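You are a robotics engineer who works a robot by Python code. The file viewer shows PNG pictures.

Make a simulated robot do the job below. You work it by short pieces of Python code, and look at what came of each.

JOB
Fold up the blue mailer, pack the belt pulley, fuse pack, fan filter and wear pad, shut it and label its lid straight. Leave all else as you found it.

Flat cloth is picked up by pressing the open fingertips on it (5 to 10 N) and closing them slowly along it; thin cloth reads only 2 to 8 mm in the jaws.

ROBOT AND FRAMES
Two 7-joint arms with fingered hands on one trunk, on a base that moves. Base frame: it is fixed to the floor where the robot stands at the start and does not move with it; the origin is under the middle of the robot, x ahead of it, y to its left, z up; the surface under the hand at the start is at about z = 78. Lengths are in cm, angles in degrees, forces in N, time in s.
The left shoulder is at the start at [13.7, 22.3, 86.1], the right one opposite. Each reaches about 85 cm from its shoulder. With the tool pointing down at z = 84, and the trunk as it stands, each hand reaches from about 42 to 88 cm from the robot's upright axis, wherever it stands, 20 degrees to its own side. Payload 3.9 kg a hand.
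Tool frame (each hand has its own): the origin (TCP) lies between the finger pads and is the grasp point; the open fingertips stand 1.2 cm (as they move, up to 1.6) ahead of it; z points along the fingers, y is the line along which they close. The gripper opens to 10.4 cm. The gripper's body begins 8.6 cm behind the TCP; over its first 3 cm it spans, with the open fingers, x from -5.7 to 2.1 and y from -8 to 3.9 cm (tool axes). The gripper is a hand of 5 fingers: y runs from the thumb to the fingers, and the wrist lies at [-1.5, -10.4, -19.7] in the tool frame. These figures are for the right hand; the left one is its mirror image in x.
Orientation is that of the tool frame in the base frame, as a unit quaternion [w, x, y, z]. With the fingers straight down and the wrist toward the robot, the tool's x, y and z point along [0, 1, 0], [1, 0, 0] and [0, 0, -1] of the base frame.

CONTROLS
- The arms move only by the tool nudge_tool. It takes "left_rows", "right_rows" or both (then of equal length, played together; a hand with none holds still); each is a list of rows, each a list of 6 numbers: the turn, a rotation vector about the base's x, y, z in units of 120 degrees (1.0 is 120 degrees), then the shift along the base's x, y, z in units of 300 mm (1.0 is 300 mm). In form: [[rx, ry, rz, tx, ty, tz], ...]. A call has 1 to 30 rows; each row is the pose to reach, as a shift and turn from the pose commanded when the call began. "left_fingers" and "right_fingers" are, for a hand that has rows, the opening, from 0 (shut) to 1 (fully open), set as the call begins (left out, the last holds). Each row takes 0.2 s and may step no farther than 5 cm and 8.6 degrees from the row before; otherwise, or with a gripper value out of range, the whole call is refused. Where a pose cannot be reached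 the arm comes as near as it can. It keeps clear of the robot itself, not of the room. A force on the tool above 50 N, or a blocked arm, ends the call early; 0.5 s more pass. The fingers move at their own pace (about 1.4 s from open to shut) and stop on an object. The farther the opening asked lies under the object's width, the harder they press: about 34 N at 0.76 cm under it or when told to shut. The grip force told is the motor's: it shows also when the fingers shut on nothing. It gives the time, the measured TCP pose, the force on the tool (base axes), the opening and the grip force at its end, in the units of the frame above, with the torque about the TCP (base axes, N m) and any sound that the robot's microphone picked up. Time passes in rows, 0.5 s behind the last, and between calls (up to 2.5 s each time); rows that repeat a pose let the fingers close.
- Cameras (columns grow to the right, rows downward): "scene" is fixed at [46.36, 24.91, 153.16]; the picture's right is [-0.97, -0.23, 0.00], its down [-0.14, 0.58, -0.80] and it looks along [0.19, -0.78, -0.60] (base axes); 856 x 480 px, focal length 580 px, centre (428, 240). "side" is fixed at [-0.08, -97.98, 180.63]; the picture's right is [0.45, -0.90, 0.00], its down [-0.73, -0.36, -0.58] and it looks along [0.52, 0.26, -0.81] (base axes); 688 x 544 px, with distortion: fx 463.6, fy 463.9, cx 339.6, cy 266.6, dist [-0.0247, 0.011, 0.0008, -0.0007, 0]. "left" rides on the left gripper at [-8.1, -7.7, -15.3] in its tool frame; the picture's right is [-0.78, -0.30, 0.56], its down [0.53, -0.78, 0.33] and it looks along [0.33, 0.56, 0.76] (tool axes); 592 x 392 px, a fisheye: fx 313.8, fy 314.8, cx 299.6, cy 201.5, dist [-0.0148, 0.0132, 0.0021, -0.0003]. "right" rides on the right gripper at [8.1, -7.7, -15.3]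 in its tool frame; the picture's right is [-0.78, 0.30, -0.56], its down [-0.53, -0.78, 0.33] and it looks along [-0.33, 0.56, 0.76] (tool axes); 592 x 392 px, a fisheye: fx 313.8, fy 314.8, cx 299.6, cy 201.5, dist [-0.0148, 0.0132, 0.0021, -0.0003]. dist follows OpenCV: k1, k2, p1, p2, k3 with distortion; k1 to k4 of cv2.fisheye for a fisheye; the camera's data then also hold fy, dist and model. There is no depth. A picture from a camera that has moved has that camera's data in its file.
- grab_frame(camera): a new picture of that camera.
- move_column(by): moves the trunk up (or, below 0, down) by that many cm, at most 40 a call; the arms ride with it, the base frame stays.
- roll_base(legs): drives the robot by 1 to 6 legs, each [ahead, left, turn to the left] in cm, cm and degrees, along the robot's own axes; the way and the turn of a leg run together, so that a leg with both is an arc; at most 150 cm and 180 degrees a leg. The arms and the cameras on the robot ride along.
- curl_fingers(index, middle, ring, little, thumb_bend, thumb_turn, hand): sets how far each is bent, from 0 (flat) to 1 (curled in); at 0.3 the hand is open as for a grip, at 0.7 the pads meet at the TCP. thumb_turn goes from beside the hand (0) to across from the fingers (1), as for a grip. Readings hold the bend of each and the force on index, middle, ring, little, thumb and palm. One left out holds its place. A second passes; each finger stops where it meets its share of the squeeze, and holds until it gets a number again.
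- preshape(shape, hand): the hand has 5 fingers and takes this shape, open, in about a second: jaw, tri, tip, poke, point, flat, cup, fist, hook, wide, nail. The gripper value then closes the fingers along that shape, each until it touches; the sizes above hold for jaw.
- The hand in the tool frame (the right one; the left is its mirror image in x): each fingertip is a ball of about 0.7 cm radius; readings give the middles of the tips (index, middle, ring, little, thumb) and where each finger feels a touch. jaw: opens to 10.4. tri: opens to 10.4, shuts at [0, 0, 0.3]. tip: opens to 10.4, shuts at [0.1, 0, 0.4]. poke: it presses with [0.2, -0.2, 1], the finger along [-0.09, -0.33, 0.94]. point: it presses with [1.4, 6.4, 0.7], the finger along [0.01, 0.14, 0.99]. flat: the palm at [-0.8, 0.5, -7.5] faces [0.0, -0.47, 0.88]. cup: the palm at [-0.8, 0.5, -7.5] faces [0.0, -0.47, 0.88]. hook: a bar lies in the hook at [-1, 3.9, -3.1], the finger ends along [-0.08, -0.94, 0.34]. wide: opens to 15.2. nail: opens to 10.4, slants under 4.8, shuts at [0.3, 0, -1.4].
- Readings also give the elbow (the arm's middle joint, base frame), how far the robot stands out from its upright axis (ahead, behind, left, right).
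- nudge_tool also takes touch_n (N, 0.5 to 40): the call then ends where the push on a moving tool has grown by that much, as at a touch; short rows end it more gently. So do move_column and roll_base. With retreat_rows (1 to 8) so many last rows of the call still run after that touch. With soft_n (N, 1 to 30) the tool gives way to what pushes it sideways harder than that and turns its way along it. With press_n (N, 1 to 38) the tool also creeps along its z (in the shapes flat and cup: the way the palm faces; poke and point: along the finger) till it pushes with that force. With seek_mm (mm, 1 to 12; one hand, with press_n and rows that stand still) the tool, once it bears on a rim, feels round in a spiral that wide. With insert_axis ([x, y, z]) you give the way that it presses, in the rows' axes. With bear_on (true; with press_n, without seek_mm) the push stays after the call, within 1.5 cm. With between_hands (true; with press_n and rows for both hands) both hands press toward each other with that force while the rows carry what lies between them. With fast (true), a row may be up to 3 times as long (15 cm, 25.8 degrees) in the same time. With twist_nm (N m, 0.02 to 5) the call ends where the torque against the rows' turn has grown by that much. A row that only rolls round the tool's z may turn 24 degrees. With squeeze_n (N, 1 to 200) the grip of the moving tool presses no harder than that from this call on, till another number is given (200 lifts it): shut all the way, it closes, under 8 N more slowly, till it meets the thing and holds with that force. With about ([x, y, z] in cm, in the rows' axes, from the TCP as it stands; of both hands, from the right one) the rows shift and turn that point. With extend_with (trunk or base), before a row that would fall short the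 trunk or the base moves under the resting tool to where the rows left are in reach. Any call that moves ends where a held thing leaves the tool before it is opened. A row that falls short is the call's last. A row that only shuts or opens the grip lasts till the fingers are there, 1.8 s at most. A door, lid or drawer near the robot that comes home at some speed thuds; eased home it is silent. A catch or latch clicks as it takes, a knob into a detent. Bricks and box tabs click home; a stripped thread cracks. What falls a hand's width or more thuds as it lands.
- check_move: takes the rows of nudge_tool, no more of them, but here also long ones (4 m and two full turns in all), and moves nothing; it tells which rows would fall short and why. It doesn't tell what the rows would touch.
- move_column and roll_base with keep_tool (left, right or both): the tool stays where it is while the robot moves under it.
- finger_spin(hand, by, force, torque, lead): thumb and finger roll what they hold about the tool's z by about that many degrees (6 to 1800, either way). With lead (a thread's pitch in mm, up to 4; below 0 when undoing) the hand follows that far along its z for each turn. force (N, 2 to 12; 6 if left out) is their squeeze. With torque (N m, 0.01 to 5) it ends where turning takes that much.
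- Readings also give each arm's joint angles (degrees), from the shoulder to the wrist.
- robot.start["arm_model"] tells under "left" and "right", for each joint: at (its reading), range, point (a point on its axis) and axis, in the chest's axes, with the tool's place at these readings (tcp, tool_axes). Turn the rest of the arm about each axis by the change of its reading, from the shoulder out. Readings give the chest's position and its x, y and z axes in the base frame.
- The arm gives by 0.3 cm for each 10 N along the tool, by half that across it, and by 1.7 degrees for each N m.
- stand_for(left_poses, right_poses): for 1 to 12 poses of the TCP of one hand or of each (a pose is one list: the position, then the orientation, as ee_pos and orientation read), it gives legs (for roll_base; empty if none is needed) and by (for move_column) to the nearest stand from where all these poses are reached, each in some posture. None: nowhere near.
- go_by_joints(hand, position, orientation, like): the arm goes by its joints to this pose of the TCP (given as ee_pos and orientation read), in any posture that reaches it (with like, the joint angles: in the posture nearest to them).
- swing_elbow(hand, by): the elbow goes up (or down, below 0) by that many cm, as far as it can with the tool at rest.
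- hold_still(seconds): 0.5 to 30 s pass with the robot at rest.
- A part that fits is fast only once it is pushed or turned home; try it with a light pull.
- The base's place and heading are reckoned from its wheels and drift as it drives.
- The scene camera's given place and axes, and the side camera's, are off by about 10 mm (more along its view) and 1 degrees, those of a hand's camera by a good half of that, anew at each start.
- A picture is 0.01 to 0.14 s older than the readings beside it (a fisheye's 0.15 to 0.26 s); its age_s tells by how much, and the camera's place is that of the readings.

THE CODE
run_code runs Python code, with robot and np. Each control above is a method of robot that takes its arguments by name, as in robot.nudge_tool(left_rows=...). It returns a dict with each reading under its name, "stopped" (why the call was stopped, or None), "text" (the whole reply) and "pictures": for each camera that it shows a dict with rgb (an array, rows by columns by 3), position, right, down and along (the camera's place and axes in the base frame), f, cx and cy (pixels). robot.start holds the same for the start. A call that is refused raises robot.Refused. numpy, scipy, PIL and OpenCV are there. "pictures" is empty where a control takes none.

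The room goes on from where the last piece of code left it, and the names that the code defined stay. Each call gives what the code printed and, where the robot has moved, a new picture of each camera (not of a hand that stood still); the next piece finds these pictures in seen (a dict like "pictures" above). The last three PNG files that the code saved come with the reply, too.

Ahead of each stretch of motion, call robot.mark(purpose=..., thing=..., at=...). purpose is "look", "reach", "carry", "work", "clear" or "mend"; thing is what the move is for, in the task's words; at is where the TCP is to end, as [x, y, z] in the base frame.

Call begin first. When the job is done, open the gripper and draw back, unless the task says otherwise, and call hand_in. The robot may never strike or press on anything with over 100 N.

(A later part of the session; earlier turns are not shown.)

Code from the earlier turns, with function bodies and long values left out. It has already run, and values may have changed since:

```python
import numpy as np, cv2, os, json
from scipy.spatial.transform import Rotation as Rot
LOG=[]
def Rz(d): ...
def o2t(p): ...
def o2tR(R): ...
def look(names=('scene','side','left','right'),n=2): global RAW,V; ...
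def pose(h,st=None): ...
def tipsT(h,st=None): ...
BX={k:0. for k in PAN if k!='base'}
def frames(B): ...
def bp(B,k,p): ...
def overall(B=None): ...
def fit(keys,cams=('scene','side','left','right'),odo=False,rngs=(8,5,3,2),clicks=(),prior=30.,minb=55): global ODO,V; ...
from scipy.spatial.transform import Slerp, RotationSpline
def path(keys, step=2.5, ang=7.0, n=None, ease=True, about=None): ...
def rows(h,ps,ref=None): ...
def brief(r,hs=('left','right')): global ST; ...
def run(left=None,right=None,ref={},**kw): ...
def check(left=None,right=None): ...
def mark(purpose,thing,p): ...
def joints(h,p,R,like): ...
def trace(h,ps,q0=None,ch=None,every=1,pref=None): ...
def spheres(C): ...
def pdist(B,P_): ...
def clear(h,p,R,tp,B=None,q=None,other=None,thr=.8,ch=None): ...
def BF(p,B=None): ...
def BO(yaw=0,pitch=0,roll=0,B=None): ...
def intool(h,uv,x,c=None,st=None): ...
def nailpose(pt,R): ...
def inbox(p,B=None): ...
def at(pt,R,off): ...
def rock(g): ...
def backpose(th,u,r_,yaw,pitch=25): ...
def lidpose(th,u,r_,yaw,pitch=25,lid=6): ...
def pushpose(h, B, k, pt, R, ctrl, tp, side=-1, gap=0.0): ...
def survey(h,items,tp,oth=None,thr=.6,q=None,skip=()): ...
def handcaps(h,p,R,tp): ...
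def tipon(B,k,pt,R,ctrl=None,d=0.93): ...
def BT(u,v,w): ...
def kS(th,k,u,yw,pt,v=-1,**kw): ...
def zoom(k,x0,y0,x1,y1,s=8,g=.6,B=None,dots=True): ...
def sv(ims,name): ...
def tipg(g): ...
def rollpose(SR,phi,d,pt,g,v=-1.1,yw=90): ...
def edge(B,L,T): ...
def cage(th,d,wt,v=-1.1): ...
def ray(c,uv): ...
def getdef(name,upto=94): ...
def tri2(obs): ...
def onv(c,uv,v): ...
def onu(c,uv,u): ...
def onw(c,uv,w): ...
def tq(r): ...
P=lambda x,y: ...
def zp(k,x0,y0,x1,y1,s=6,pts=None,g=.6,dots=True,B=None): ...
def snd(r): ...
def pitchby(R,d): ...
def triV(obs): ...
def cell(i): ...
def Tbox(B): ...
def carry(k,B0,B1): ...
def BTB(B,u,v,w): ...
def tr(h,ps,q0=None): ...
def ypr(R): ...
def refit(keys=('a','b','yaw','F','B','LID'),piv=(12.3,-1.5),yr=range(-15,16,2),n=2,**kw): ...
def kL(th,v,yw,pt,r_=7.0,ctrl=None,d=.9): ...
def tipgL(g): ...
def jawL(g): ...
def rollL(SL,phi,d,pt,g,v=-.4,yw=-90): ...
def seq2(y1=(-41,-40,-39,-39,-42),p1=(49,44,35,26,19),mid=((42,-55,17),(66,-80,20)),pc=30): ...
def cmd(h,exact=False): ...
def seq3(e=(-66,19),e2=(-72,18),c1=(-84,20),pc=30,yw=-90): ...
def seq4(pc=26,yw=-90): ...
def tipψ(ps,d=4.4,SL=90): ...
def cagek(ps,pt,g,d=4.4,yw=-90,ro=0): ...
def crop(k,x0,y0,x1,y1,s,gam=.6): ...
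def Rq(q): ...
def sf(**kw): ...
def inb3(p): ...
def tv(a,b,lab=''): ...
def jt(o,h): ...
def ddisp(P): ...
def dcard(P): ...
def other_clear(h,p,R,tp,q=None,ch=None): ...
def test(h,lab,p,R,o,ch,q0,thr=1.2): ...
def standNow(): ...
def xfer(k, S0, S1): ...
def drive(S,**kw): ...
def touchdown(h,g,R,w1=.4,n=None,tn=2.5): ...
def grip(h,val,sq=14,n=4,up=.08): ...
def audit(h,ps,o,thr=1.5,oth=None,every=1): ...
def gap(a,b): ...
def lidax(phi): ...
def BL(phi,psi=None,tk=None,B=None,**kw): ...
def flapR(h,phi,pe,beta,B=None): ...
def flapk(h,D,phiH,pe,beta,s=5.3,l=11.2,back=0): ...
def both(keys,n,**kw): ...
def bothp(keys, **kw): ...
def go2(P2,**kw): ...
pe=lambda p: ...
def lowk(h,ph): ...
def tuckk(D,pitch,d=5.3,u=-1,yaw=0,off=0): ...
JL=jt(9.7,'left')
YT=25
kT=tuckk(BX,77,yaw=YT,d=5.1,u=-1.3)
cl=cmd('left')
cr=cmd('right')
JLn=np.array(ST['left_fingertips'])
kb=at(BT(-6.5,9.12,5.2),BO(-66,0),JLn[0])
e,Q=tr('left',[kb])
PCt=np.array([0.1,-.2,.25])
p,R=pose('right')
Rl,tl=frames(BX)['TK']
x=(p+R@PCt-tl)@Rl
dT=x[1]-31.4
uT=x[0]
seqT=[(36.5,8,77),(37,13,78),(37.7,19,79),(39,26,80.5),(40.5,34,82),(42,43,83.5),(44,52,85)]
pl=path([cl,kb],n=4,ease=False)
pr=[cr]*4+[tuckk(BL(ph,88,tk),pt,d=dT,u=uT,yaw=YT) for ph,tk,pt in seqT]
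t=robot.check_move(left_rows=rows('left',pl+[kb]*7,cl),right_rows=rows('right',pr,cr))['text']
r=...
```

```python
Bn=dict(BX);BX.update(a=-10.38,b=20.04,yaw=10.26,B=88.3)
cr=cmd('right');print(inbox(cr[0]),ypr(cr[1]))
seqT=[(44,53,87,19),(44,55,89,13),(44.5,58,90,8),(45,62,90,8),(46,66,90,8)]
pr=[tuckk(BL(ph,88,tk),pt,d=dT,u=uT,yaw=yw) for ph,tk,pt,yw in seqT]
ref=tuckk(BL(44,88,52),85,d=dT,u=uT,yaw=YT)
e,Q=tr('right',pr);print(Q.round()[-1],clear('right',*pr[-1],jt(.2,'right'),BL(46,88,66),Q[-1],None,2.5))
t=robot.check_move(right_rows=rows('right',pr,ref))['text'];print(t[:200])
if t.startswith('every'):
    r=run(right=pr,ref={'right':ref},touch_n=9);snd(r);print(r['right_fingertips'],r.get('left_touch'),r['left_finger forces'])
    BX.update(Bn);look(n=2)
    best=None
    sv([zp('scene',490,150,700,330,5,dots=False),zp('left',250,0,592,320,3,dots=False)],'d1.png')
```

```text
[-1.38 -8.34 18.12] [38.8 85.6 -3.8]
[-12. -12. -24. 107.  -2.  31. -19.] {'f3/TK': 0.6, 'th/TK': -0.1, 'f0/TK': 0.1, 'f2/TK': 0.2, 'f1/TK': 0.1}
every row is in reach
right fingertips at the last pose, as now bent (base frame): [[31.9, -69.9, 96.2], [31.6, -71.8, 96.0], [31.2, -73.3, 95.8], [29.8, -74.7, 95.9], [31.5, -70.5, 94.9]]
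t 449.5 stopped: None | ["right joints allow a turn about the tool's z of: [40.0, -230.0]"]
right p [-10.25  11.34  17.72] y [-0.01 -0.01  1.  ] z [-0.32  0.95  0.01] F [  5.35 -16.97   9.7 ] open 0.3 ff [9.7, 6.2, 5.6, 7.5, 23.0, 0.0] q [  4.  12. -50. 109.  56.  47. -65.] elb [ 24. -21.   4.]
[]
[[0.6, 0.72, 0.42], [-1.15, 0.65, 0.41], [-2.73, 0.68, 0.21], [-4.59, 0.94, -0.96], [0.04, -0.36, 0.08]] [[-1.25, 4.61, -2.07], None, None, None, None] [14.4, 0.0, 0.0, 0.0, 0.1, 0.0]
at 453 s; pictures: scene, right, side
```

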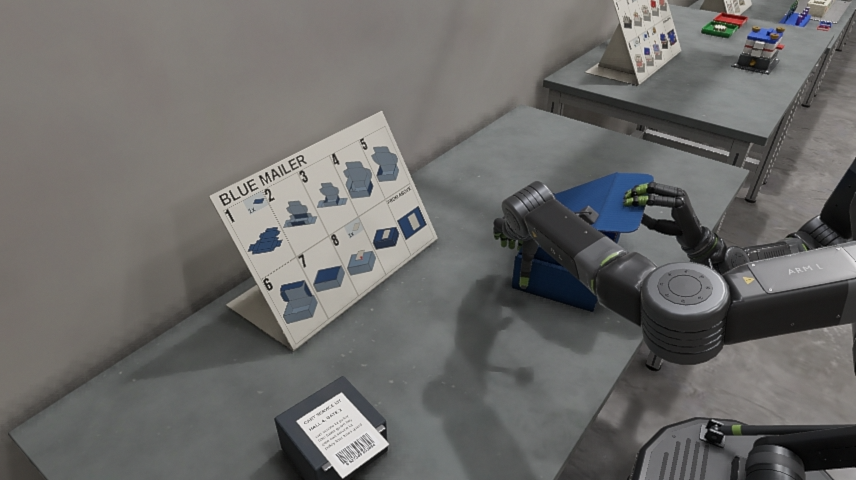

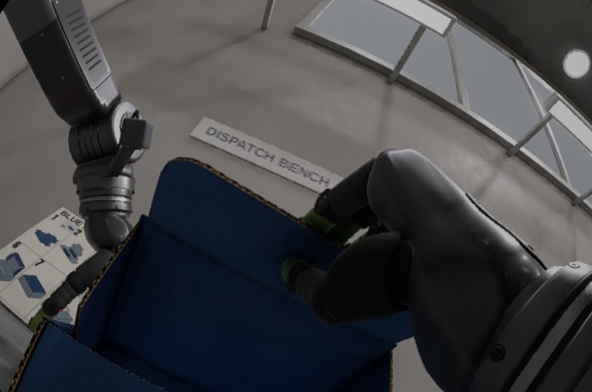

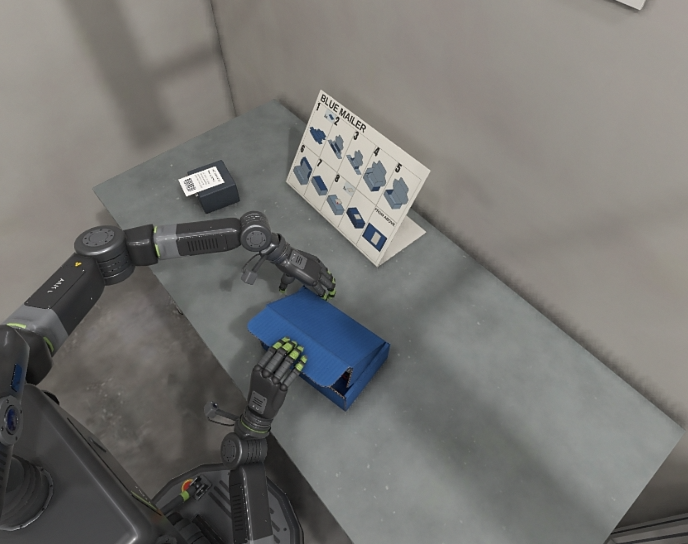

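```python
look(n=3);BX['TK']=18;fit(['a','b','yaw','B','LID','TK'],rngs=(14,8,5,3,2));overall()
print('phi',180-BX['B']-BX['LID'],inbox(tipsT('right')).round(2))
def mom(r,B,h='right'):
    p=o2t(r[h+'_ee_pos']);F=-o2tR(np.eye(3))@np.array(r.get(h+'_mean force') or r[h+'_wrist_force']);M=-100*o2tR(np.eye(3))@np.array(r[h+'_moment']);u=Rz(B['yaw'])[:,0]
    return [round(float((M+np.cross(p-bp(B,'LID',(0,y)),F))@u),1) for y in(31.4,15.8)],(F@Rz(B['yaw'])).round(1),round(float(M@u),1)
print(mom(LOG[-1],BX));print(mom(LOG[-2],Bn))
Rl,tl=frames(BX)['TK'];print(((tipsT('right')-tl)@Rl-[0,31.4,0]).round(2))
p,R=pose('right');print([None if t is None else ((p+R@np.array(t)-tl)@Rl-[0,31.4,0]).round(2) for t in ST['right_touch']])
print(ST['text'])
```

```text
{'a': (-10.74, 0.0), 'b': (20.54, 0.0), 'yaw': (11.79, 0.1), 'B': (88.91, 0.3), 'LID': (54.22, 0.4), 'TK': (27.22, 1.6)} ODO [-0.44  0.12 -0.32] {'scene': 105, 'side': 261, 'left': 55, 'right': 12} med 0.35
phi 36.87072732677357 [[-2.06 -8.76 18.44]
 [-0.32 -8.56 18.39]
 [ 1.27 -8.57 18.44]
 [ 3.26 -9.51 18.71]
 [-1.45 -9.02 17.36]]
([36.5, -8.3], array([-1.7, 17.7, -9.7]), 2.8)
([16.2, 10.5], array([-4.2, 14.1, -9.1]), 3.5)
[[-2.06  4.61 -0.66]
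 [-0.32  4.4  -0.65]
 [ 1.27  4.42 -0.7 ]
 [ 3.26  5.39 -0.81]
 [-1.45  4.68  0.44]]
[array([-2.2 ,  4.62, -0.21]), array([-0.39,  4.45, -0.31]), array([ 1.33,  4.47, -0.21]), array([ 3.3 ,  5.36, -0.41]), array([-1.53,  4.59,  0.11])]
time_s: 449.5
left_ee_pos: [48.82, -63.5, 83.95]
left_orientation: [0.004, 0.994, 0.112, -0.001]
left_wrist_force: [14.0, -1.8, 1.0]
left_moment: [0.0, 0.32, 0.68]
left_opening: 9.44
left_finger_force: 0.1
left_shape: jaw
left_bend: [0.35, 0.3, 0.3, 0.3, 0.35, 0.97]
left_finger forces: [14.4, 0.0, 0.0, 0.0, 0.1, 0.0]
left_fingertips: [[-0.64, 5.28, 0.35], [1.16, 5.95, 0.29], [2.73, 5.85, 0.02], [4.33, 5.64, -1.86], [-0.02, -5.98, 0.02]]
left_touch: [[-1.25, 4.61, -2.07], -, -, -, -]
left_joint angles: [76.4, 32.4, -80.0, 70.7, 95.9, -53.1, -33.4]
left_elbow: [27.67, -30.63, 106.21]
right_ee_pos: [30.59, -70.38, 95.9]
right_orientation: [0.524, 0.512, 0.482, 0.48]
right_wrist_force: [-17.7, 1.8, 9.7]
right_moment: [-0.41, 0.11, 0.36]
right_opening: 0.3
right_finger_force: 16.2
right_shape: jaw
right_bend: [0.69, 0.7, 0.69, 0.68, 0.68, 1.0]
right_finger forces: [9.7, 6.2, 5.6, 7.5, 23.0, 0.0]
right_fingertips: [[0.6, 0.72, 0.42], [-1.15, 0.65, 0.41], [-2.73, 0.68, 0.21], [-4.59, 0.94, -0.96], [0.04, -0.36, 0.08]]
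right_touch: [[0.76, 0.28, 0.35], [-1.06, 0.32, 0.31], [-2.77, 0.21, 0.07], [-4.62, 0.54, -1.01], [0.1, -0.05, 0.24]]
right_joint angles: [4.5, 12.5, -49.5, 108.8, 55.5, 46.8, -65.4]
right_elbow: [-12.84, -88.9, 82.37]
right joints allow a turn about the tool's z of: [40.0, -230.0]
trunk travel left (down, up): [-26.2, 13.0]
robot x, y, heading: [-11.18, -60.73, -13.6]
stands out: [66.0, 38.9, 45.5, 34.7]
chest position: [-12.05, -60.21, 114.7]
chest axes: [[0.9706, -0.2328, -0.0608], [0.2332, 0.9724, -0.0007], [0.0593, -0.0135, 0.9981]]
at 460 s; pictures: a.png, b.png
```

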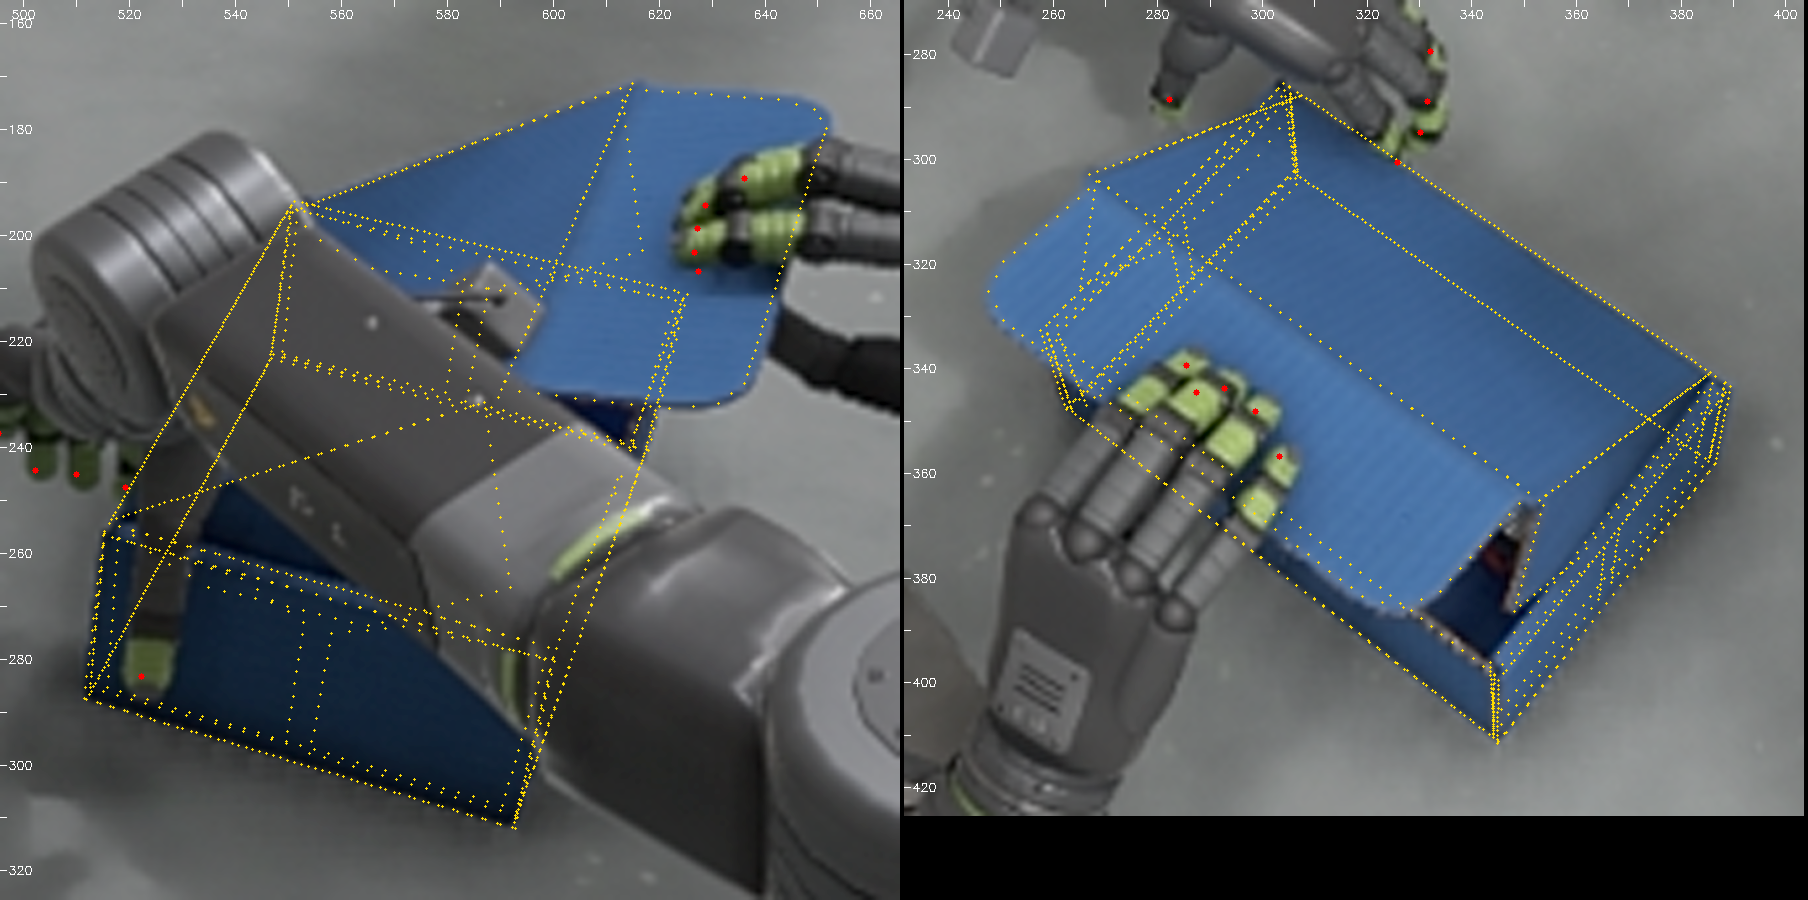

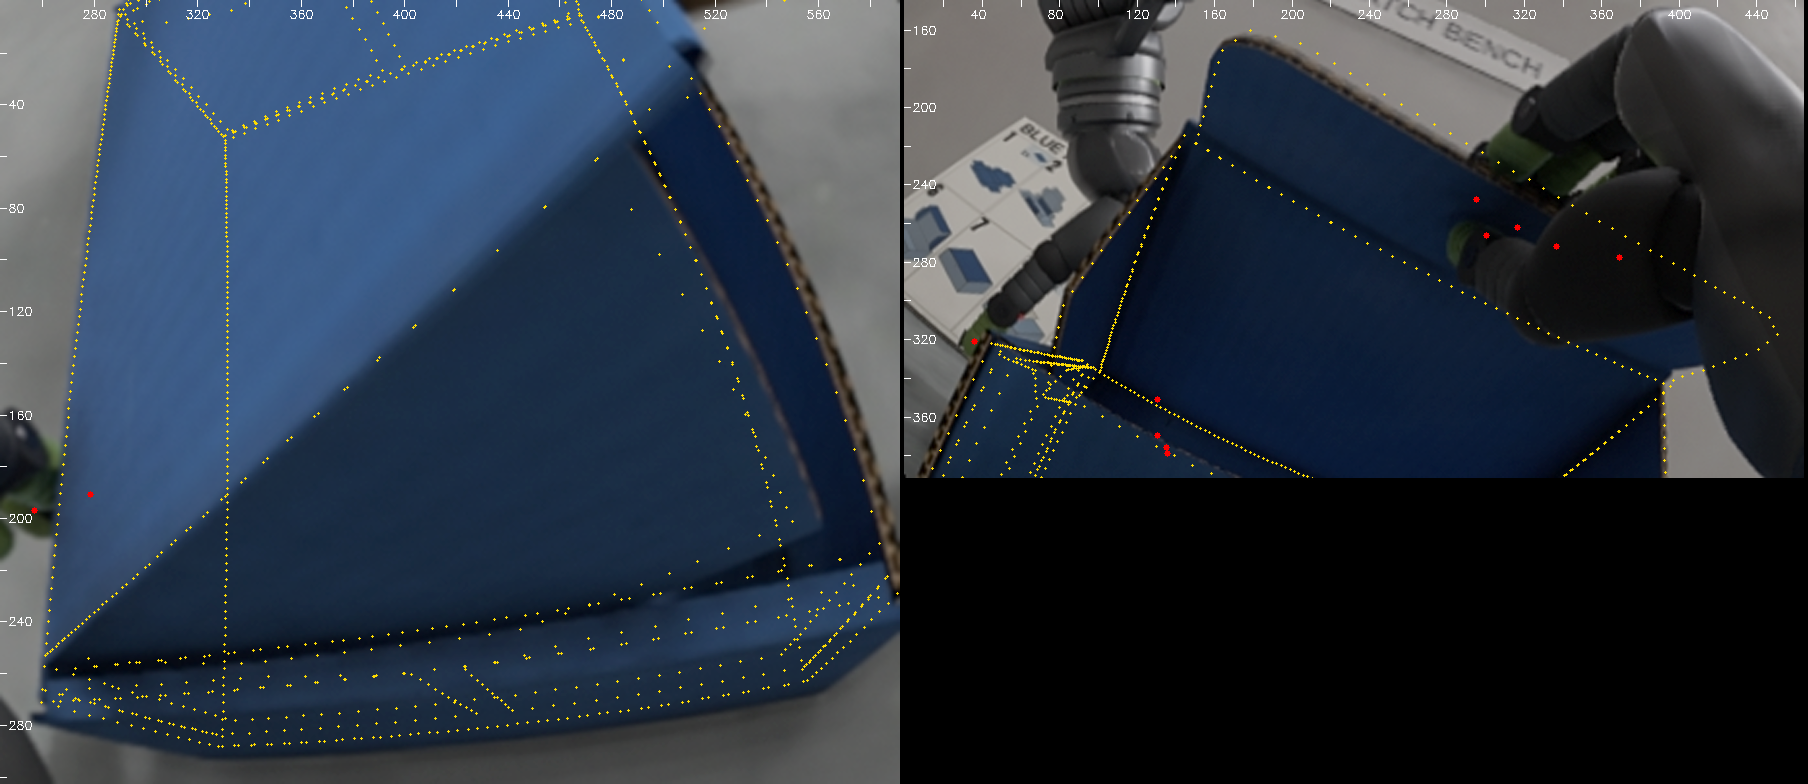

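```python
for n in ['tuckk','BL','lidax','mom','run','path','ori','BO','audit','clear','grip','touchdown','tr','fit','look','overall','zp','mark','brief']:
    try:
        print(getdef(n))
    except Exception as e: print(n,e)
print(BX)
```

```text
None
None
None
None
(16, "def run(left=None,right=None,ref={},**kw):\n    if left is not None and right is not None:\n        n=max(len(left),len(right));left=left+[left[-1]]*(n-len(left));right=right+[right[-1]]*(n-len(right))\n    a={}\n    if left is not None: a['left_rows']=rows('left',left,ref.get('left'))\n    if right is not None: a['right_rows']=rows('right',right,ref.get('right'))\n    r=robot.nudge_tool(**a,**kw);brief(r,[h for h,x in(('left',left),('right',right)) if x is not None]);return r")
(16, 'def path(keys,step=2.5,ang=7.,n=None,ease=True,about=None):\n    # smooth path through key poses (p,R); first key = where the hand is. about: tool point that follows the spline\n    ab=np.zeros(3) if about is None else np.array(about,float)\n    ps=np.array([k[0]+k[1]@ab for k in keys],float);Rs=Rot.from_matrix(np.array([k[1] for k in keys]))\n    d=[max(np.linalg.norm(ps[i+1]-ps[i])/step,np.degrees((Rs[i+1]*Rs[i].inv()).magnitude())/ang,.05) for i in range(len(ps)-1)]\n    s=np.r_[0,np.cumsum(d)];sp=PchipInterpolator(s,ps,axis=0) if len(ps)>2 else (lambda t:ps[0]+(ps[1]-ps[0])*t/s[-1]);sl=Slerp(s,Rs)\n    N=n or max(1,int(np.ceil(s[-1]+(1 if ease and s[-1]>2 else 0))))\n    while True:\n        w=np.ones(N)\n        if ease and N>3: w[0]=w[-1]=.5\n        ts=np.minimum(np.cumsum(w)/w.sum()*s[-1],s[-1]);out=[]\n        for t in ts: R=sl(t).as_matrix();out.append((np.array(sp(t))-R@ab,R))\n        al=[keys[0]]+out\n        ok=all(np.linalg.norm(al[i+1][0]-al[i][0])<4.8 and np.degrees(Rot.from_matrix(al[i+1][1]@al[i][1].T).magnitude())<8.3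 for i in range(N))\n        if ok or n: return out\n        N+=1')
(11, 'def ori(yaw=0,pitch=0,roll=0): return Rz(yaw)@Rx(pitch)@Ry(roll)@RD')
(24, "def BO(yaw=0,pitch=0,roll=0,B=None): return ori((B or BX)['yaw']+yaw,pitch,roll)")
None
(24, "def clear(h,p,R,tp,B=None,q=None,other=None,thr=.8,ch=None):\n    C=handcaps(h,p,R,tp)\n    if q is not None:\n        pts=fk(h,q,ch or chestNow())[2];C+=[('fore',pts[3],pts[5],4.),('elb',pts[3],pts[3]+.01,5.3)]\n    N,P_,r_=spheres(C);out={}\n    D=pdist(B or BX,P_);D['table']=np.hypot(np.maximum(P_[:,2],0),np.maximum(-P_[:,1],0))+np.where((P_[:,2]<0)&(P_[:,1]>0),P_[:,2],0)\n    if other is not None:\n        N2,P2_,r2=spheres(other);D['other']=(np.linalg.norm(P_[:,None]-P2_[None],axis=2)-r2[None]).min(1)-1.2\n    for k,d in D.items():\n        for n in set(N):\n            m=(d-r_)[N==n].min()\n            if m<thr: out[n+'/'+k]=round(float(m),1)\n    return out")
None
None
None
(14, "def fit(keys,cams=('scene','side','left','right'),odo=False,rngs=(8,5,3,2),clicks=(),prior=30.,minb=55):\n    global ODO,V\n    x0=np.array([BX[k] for k in keys]+(list(ODO) if odo else []),float);x=x0.copy();nk=len(keys)\n    def setx(x):\n        global ODO\n        B=dict(BX);B.update(zip(keys,x[:nk]))\n        if odo: ODO=np.array(x[nk:])\n        return B,{k:toT(k,RAW[k]) for k in RAW}\n    for rg in rngs:\n        B,C=setx(x);M={k:match(C[k],B,rg,minb) for k in cams}\n        def f(x):\n            B,C=setx(x);P_,_=spts(B);r=[(x-x0)/prior]\n            for k,(I,Q,N) in M.items():\n                if len(I): r.append(((proj(C[k],P_[I])-Q)*N).sum(1)*(1 if k in('scene','side') else .5))\n            for k,pan,p,uv in clicks: r.append(3*(proj(C[k],bp(B,pan,p))[0]-uv))\n            return np.concatenate(r)\n        s=least_squares(f,x,loss='soft_l1'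 if rg>4 else 'cauchy',f_scale=.7,diff_step=None,x_scale=1.);x=s.x\n    B,V=setx(x);BX.update(B)\n    sd=np.sqrt(np.diag(np.linalg.pinv(s.jac.T@s.jac)))\n    print({k:(round(float(BX[k]),2),round(float(e),1)) for k,e in zip(keys,sd)},'ODO',ODO,{k:len(M[k][0]) for k in M},'med',np.median(np.abs(s.fun)).round(2))")
(13, "def look(names=('scene','side','left','right'),n=2):\n    global V,RAW\n    RAW={k:grab(k,n) for k in names};V={k:toT(k,RAW[k]) for k in names};return V")
(13, "def overall(B=None):\n    tp=np.vstack([tipsT('left'),tipsT('right')])\n    hcat([over(V[k],B,pts=tp) for k in('scene','side')],'a.png');hcat([over(V[k],B,pts=tp) for k in('left','right')],'b.png')")
None
(16, 'def mark(purpose,thing,p): robot.mark(purpose=purpose,thing=thing,at=[round(float(x),1) for x in t2o(p)])')
(16, "def brief(r,hs=('left','right')):\n    global ST\n    ST=r;LOG.append({k:v for k,v in r.items() if k!='pictures'})\n    t=r['text'].split('\\n');print('t',r.get('time_s'),'stopped:',r['stopped'],'|',[x for x in t if not x.startswith(('left_','right_','time_s','chest','trunk','robot x','stands out'))])\n    for h in hs:\n        p,R=pose(h);print(h,'p',p,'y',R[:,1],'z',R[:,2],'F',TM.T@np.array(r[h+'_wrist_force']),'open',r[h+'_opening'],'ff',r[h+'_finger forces'],'q',np.round(r[h+'_joint angles']),'elb',o2t(r[h+'_elbow']).round())")
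{'F': 90, 'B': np.float64(88.90766221622272), 'LID': np.float64(54.22161045700371), 'TK': np.float64(27.2199996961857), 'EFR': 90, 'EBR': 90, 'SR': 90, 'TR': 90, 'IR': 90, 'DR': 88, 'EFL': 90, 'EBL': 90, 'SL': 90, 'TL': 90, 'IL': 90, 'DL': 88, 'a': np.float64(-10.73610217956692), 'b': np.float64(20.538127714302878), 'yaw': np.float64(11.793686230370096), 'tilt': 0, 'roll': 0, 'w': -0.3}
at 460 s; pictures: none, as the robot has not moved
```

```python
import inspect
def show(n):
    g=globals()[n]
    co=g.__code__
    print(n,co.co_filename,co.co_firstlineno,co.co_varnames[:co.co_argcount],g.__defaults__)
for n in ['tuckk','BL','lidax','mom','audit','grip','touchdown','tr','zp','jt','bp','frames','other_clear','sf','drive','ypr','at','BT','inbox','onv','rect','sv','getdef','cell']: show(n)
print(getdef('frames'))
look(); overall()
```

```text
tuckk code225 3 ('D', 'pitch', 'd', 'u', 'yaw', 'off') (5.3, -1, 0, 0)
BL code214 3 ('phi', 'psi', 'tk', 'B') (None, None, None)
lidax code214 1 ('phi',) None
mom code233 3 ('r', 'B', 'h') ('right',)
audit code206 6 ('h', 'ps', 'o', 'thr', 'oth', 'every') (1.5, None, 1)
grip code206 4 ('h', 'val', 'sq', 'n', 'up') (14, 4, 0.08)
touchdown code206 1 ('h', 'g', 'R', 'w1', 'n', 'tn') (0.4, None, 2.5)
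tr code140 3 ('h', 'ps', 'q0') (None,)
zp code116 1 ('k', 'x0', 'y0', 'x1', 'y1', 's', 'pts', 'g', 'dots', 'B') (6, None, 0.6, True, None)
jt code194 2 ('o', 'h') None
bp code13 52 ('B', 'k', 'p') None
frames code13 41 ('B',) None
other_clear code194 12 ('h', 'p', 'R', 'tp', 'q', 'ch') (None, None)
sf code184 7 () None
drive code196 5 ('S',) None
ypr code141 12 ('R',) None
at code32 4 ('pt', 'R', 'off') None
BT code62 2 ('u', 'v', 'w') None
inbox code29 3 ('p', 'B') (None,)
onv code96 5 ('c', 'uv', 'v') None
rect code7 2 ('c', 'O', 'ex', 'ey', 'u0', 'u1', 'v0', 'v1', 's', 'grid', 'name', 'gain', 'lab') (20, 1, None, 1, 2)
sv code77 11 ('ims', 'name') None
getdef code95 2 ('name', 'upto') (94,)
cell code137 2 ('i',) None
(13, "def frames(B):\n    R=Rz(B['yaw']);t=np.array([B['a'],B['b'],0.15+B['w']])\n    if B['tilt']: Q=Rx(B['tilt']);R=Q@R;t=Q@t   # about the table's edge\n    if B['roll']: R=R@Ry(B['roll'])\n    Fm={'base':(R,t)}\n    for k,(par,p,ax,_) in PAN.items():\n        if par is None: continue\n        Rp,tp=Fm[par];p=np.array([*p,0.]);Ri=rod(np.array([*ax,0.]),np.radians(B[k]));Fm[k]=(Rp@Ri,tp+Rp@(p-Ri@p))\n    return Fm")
at 465 s; pictures: a.png, b.png
```

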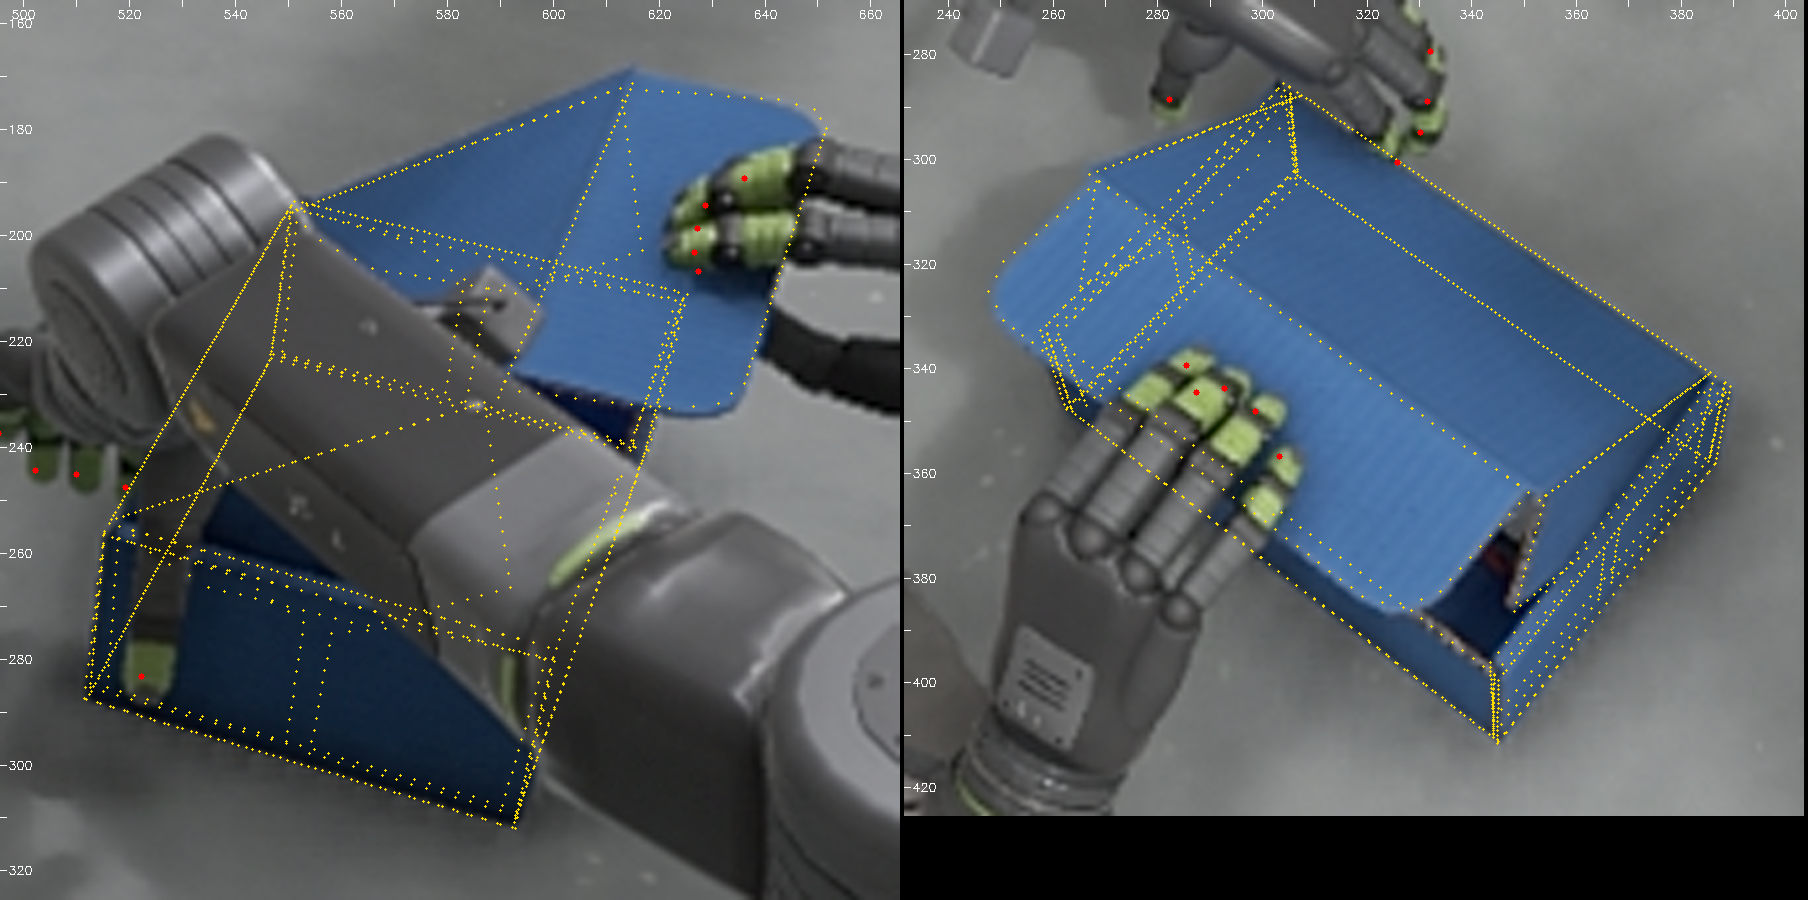

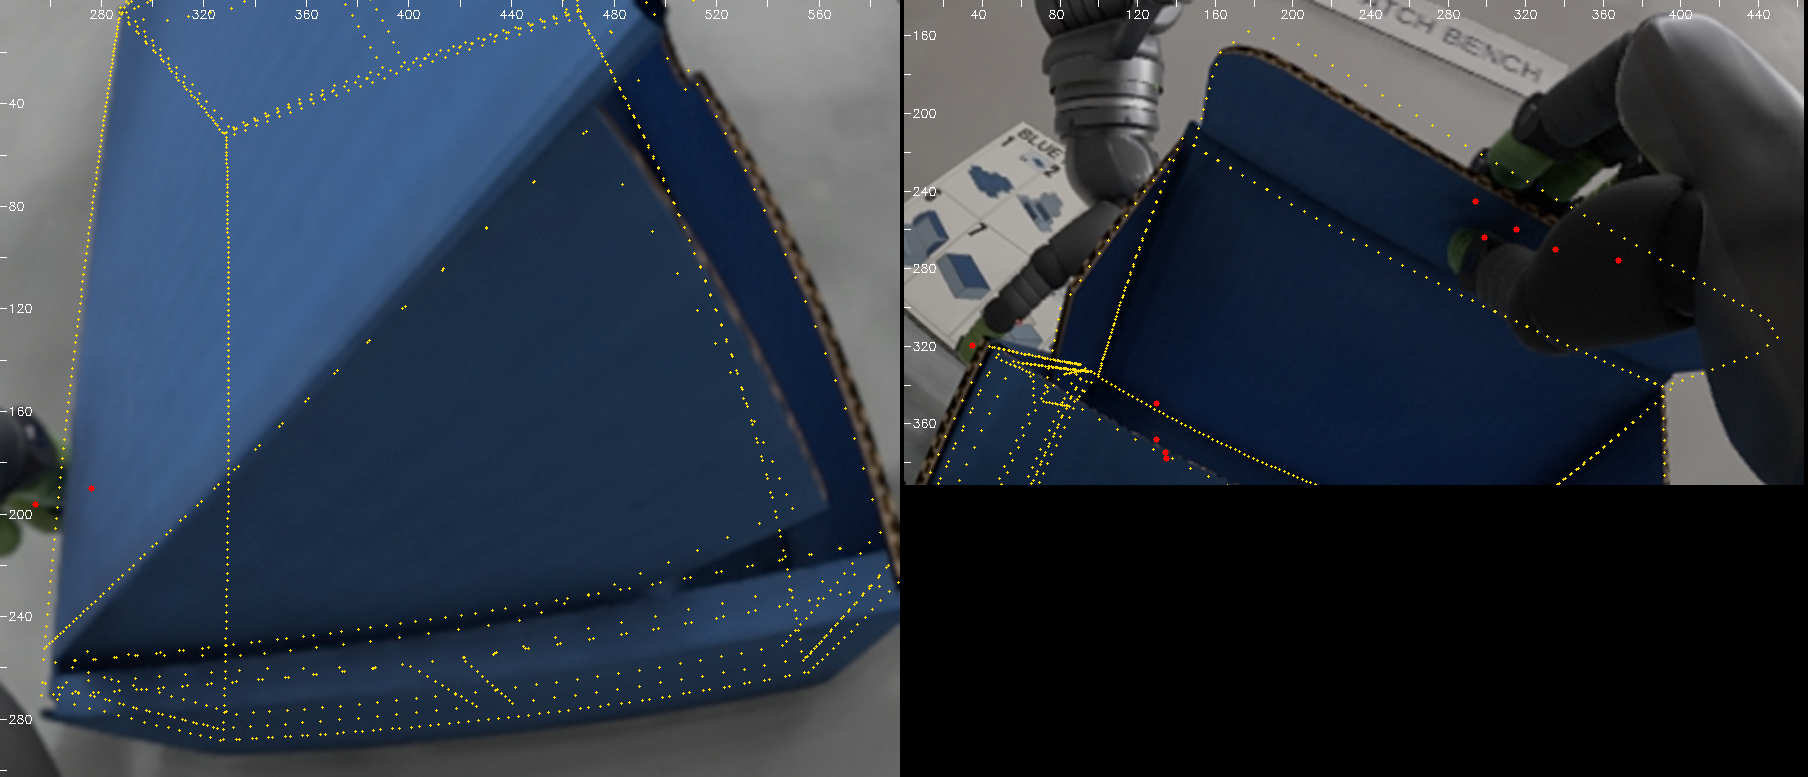

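```python
refR=pr[-1];print('cmd',inbox(refR[0]).round(2),ypr(refR[1]),'meas',inbox(pose('right')[0]).round(2),ypr(pose('right')[1]),'cmd()',inbox(cmd('right')[0]).round(2))
print(ST['text'])
for ph,tk in[(37,28),(40,40),(43,50),(46,60),(47,66),(48,72),(48,78),(48,84),(48,90),(42,95),(38,102),(35,108),(30,108),(25,106),(20,103)]:
    D=BL(ph,88,tk);print(ph,tk,inbox(bp(D,'TK',(uT,31.4+4.6))).round(2),inbox(bp(D,'TK',(uT,31.4+7.4))).round(2))
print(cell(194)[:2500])
```

```text
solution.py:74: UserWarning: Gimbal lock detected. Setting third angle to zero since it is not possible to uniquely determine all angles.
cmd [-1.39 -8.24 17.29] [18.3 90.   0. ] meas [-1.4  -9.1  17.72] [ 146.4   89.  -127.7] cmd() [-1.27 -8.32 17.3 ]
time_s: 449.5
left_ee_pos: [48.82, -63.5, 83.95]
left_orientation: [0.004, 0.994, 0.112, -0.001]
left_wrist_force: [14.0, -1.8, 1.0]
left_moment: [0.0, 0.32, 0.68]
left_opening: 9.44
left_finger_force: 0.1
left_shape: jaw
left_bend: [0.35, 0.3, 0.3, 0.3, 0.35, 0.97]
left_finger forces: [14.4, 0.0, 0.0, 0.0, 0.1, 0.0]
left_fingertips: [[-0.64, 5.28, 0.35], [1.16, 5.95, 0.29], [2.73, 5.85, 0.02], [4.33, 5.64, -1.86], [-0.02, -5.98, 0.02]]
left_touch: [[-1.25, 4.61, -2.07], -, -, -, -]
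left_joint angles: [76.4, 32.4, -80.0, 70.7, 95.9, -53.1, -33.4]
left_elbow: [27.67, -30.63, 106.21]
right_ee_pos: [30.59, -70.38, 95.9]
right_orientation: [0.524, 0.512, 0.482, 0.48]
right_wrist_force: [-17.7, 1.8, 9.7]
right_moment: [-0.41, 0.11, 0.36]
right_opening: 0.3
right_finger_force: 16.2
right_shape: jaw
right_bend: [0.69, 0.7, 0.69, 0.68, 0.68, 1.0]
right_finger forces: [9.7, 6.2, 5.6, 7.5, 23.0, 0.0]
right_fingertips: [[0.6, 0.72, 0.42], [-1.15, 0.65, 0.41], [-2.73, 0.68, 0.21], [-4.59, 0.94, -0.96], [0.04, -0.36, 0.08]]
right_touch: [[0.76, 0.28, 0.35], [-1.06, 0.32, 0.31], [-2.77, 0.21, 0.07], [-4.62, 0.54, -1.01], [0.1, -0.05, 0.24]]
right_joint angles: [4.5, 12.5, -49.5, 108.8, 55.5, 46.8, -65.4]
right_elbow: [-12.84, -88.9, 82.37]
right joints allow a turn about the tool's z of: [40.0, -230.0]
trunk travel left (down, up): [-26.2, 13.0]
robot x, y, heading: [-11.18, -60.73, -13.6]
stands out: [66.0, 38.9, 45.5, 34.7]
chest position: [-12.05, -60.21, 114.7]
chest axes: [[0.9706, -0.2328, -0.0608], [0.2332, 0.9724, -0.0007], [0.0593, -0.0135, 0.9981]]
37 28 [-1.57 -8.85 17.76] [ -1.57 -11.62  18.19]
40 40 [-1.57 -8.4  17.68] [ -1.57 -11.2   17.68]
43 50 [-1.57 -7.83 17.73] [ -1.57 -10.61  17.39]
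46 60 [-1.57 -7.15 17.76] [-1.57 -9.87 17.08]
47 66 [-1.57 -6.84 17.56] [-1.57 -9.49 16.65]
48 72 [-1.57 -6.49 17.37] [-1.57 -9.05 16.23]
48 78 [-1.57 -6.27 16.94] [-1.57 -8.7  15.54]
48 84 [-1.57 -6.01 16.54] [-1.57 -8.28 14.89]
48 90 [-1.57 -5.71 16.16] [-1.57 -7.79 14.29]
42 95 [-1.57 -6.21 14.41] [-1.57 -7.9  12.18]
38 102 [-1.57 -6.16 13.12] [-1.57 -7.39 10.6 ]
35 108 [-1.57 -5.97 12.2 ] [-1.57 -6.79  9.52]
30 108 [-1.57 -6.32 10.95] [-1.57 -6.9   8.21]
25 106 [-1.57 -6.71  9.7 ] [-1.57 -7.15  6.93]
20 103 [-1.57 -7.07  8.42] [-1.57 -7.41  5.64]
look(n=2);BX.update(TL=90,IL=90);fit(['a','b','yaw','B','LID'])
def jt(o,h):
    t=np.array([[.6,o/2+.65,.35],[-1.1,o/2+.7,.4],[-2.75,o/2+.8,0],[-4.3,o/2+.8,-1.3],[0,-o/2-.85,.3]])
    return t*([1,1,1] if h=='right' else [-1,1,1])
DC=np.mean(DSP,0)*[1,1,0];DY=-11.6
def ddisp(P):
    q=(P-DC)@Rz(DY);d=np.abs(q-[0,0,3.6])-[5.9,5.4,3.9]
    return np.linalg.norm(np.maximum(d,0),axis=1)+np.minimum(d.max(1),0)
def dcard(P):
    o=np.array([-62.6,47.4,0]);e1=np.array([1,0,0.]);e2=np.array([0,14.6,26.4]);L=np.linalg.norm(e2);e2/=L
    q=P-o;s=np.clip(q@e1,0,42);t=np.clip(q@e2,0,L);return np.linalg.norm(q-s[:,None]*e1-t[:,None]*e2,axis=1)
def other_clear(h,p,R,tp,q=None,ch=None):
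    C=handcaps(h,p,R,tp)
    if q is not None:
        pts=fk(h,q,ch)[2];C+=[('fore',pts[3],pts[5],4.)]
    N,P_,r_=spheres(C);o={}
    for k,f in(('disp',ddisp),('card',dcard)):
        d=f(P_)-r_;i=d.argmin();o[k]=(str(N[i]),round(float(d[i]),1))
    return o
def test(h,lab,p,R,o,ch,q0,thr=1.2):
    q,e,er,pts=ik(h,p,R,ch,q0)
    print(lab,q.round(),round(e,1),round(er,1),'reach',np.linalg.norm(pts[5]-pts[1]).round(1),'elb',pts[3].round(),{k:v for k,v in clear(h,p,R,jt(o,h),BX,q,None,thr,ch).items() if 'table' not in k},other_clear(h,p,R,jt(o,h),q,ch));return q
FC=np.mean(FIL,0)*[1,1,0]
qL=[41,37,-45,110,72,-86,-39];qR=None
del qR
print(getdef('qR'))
at 467 s; pictures: scene, right, side
```

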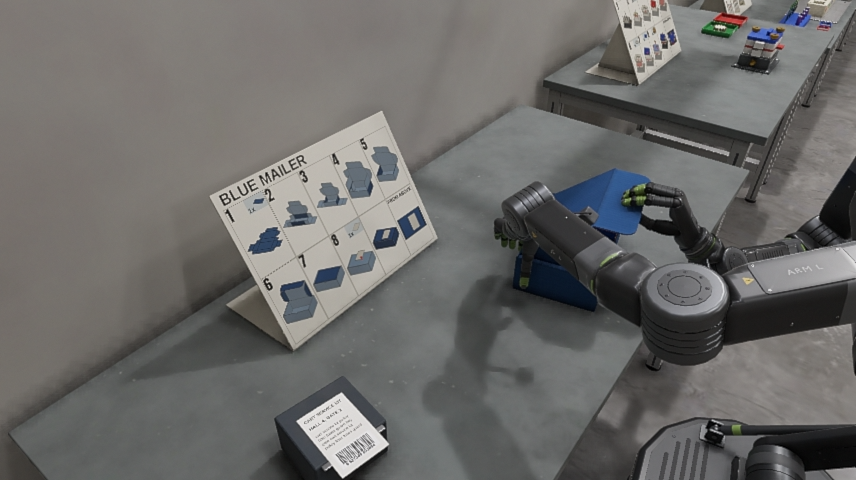

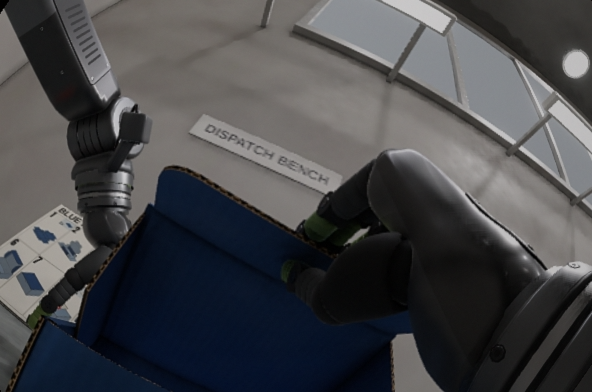

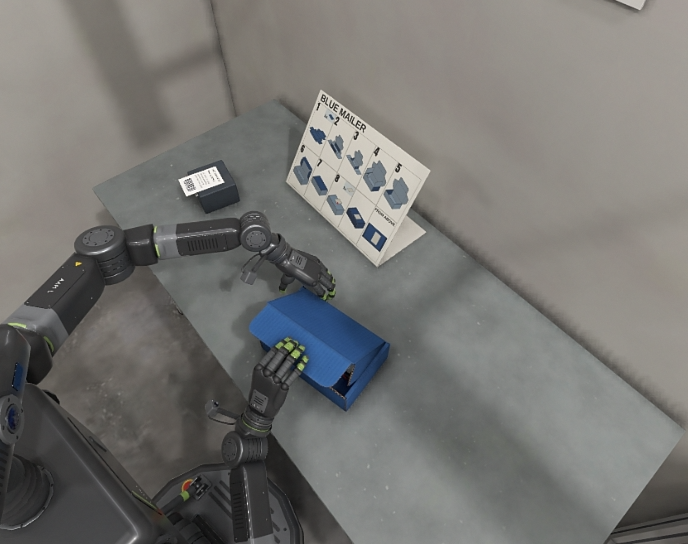

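```python
import warnings;warnings.filterwarnings('ignore')
Rb_=Rz(BX['yaw'])
pr=[(refR[0]+Rb_@np.array([0,dv,dw]),refR[1]) for dv,dw in[(.3,.05),(.7,.1),(1.1,.1),(1.5,0),(1.85,-.15)]]
t=robot.check_move(right_rows=rows('right',pr,refR))['text'];print(t[:200])
if t.startswith('every'):
    mark('work',"tuck flap of the mailer's lid",pr[-1][0])
    r=run(right=pr,ref={'right':refR},touch_n=7);snd(r);print(r['right_fingertips'],r.get('left_touch'),r['left_finger forces'])
    BX.update(BL(46,88,62));look(n=3);fit(['a','b','yaw','B','LID','TK'],rngs=(14,8,5,3,2));overall()
    print('phi',180-BX['B']-BX['LID'],mom(LOG[-1],BX))
    Rl,tl=frames(BX)['TK'];print(((tipsT('right')-tl)@Rl-[0,31.4,0]).round(2))
```

```text
every row is in reach
right fingertips at the last pose, as now bent (base frame): [[33.6, -70.4, 96.1], [33.5, -72.0, 96.1], [33.1, -73.7, 96.1], [31.7, -75.4, 96.1], [33.3, -70.8, 94.9]]
t 470.7 stopped: None | ["right joints allow a turn about the tool's z of: [50.0, -230.0]"]
right p [-10.63  13.49  17.8 ] y [ 0.   -0.03  1.  ] z [-0.3   0.95  0.03] F [  4.14 -11.39  10.  ] open 0.17 ff [14.4, 8.7, 7.1, 1.3, 17.4, 0.0] q [  7.  11. -49. 105.  55.  48. -64.] elb [ 23. -20.   4.]
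[]
[[0.6, 0.72, 0.42], [-1.02, 0.84, 0.45], [-2.76, 0.84, 0.28], [-4.41, 0.42, -1.17], [0.08, -0.75, 0.19]] [[-1.25, 4.53, -1.98], None, None, None, None] [11.5, 0.0, 0.0, 0.1, 0.0, 0.0]
{'a': (-10.66, 0.0), 'b': (20.58, 0.0), 'yaw': (12.79, 0.1), 'B': (89.36, 0.3), 'LID': (43.77, 0.4), 'TK': (63.75, 1.1)} ODO [-0.44  0.12 -0.32] {'scene': 98, 'side': 254, 'left': 66, 'right': 18} med 0.25
phi 46.870764135376085 ([18.5, -11.9], array([ -1.5,  12. , -10. ]), -39.8)
[[-2.17  3.97 -0.67]
 [-0.56  3.78 -0.75]
 [ 1.19  3.8  -0.76]
 [ 2.95  5.17 -0.71]
 [-1.63  4.54  0.69]]
at 476 s; pictures: scene, right, side, a.png, b.png
```

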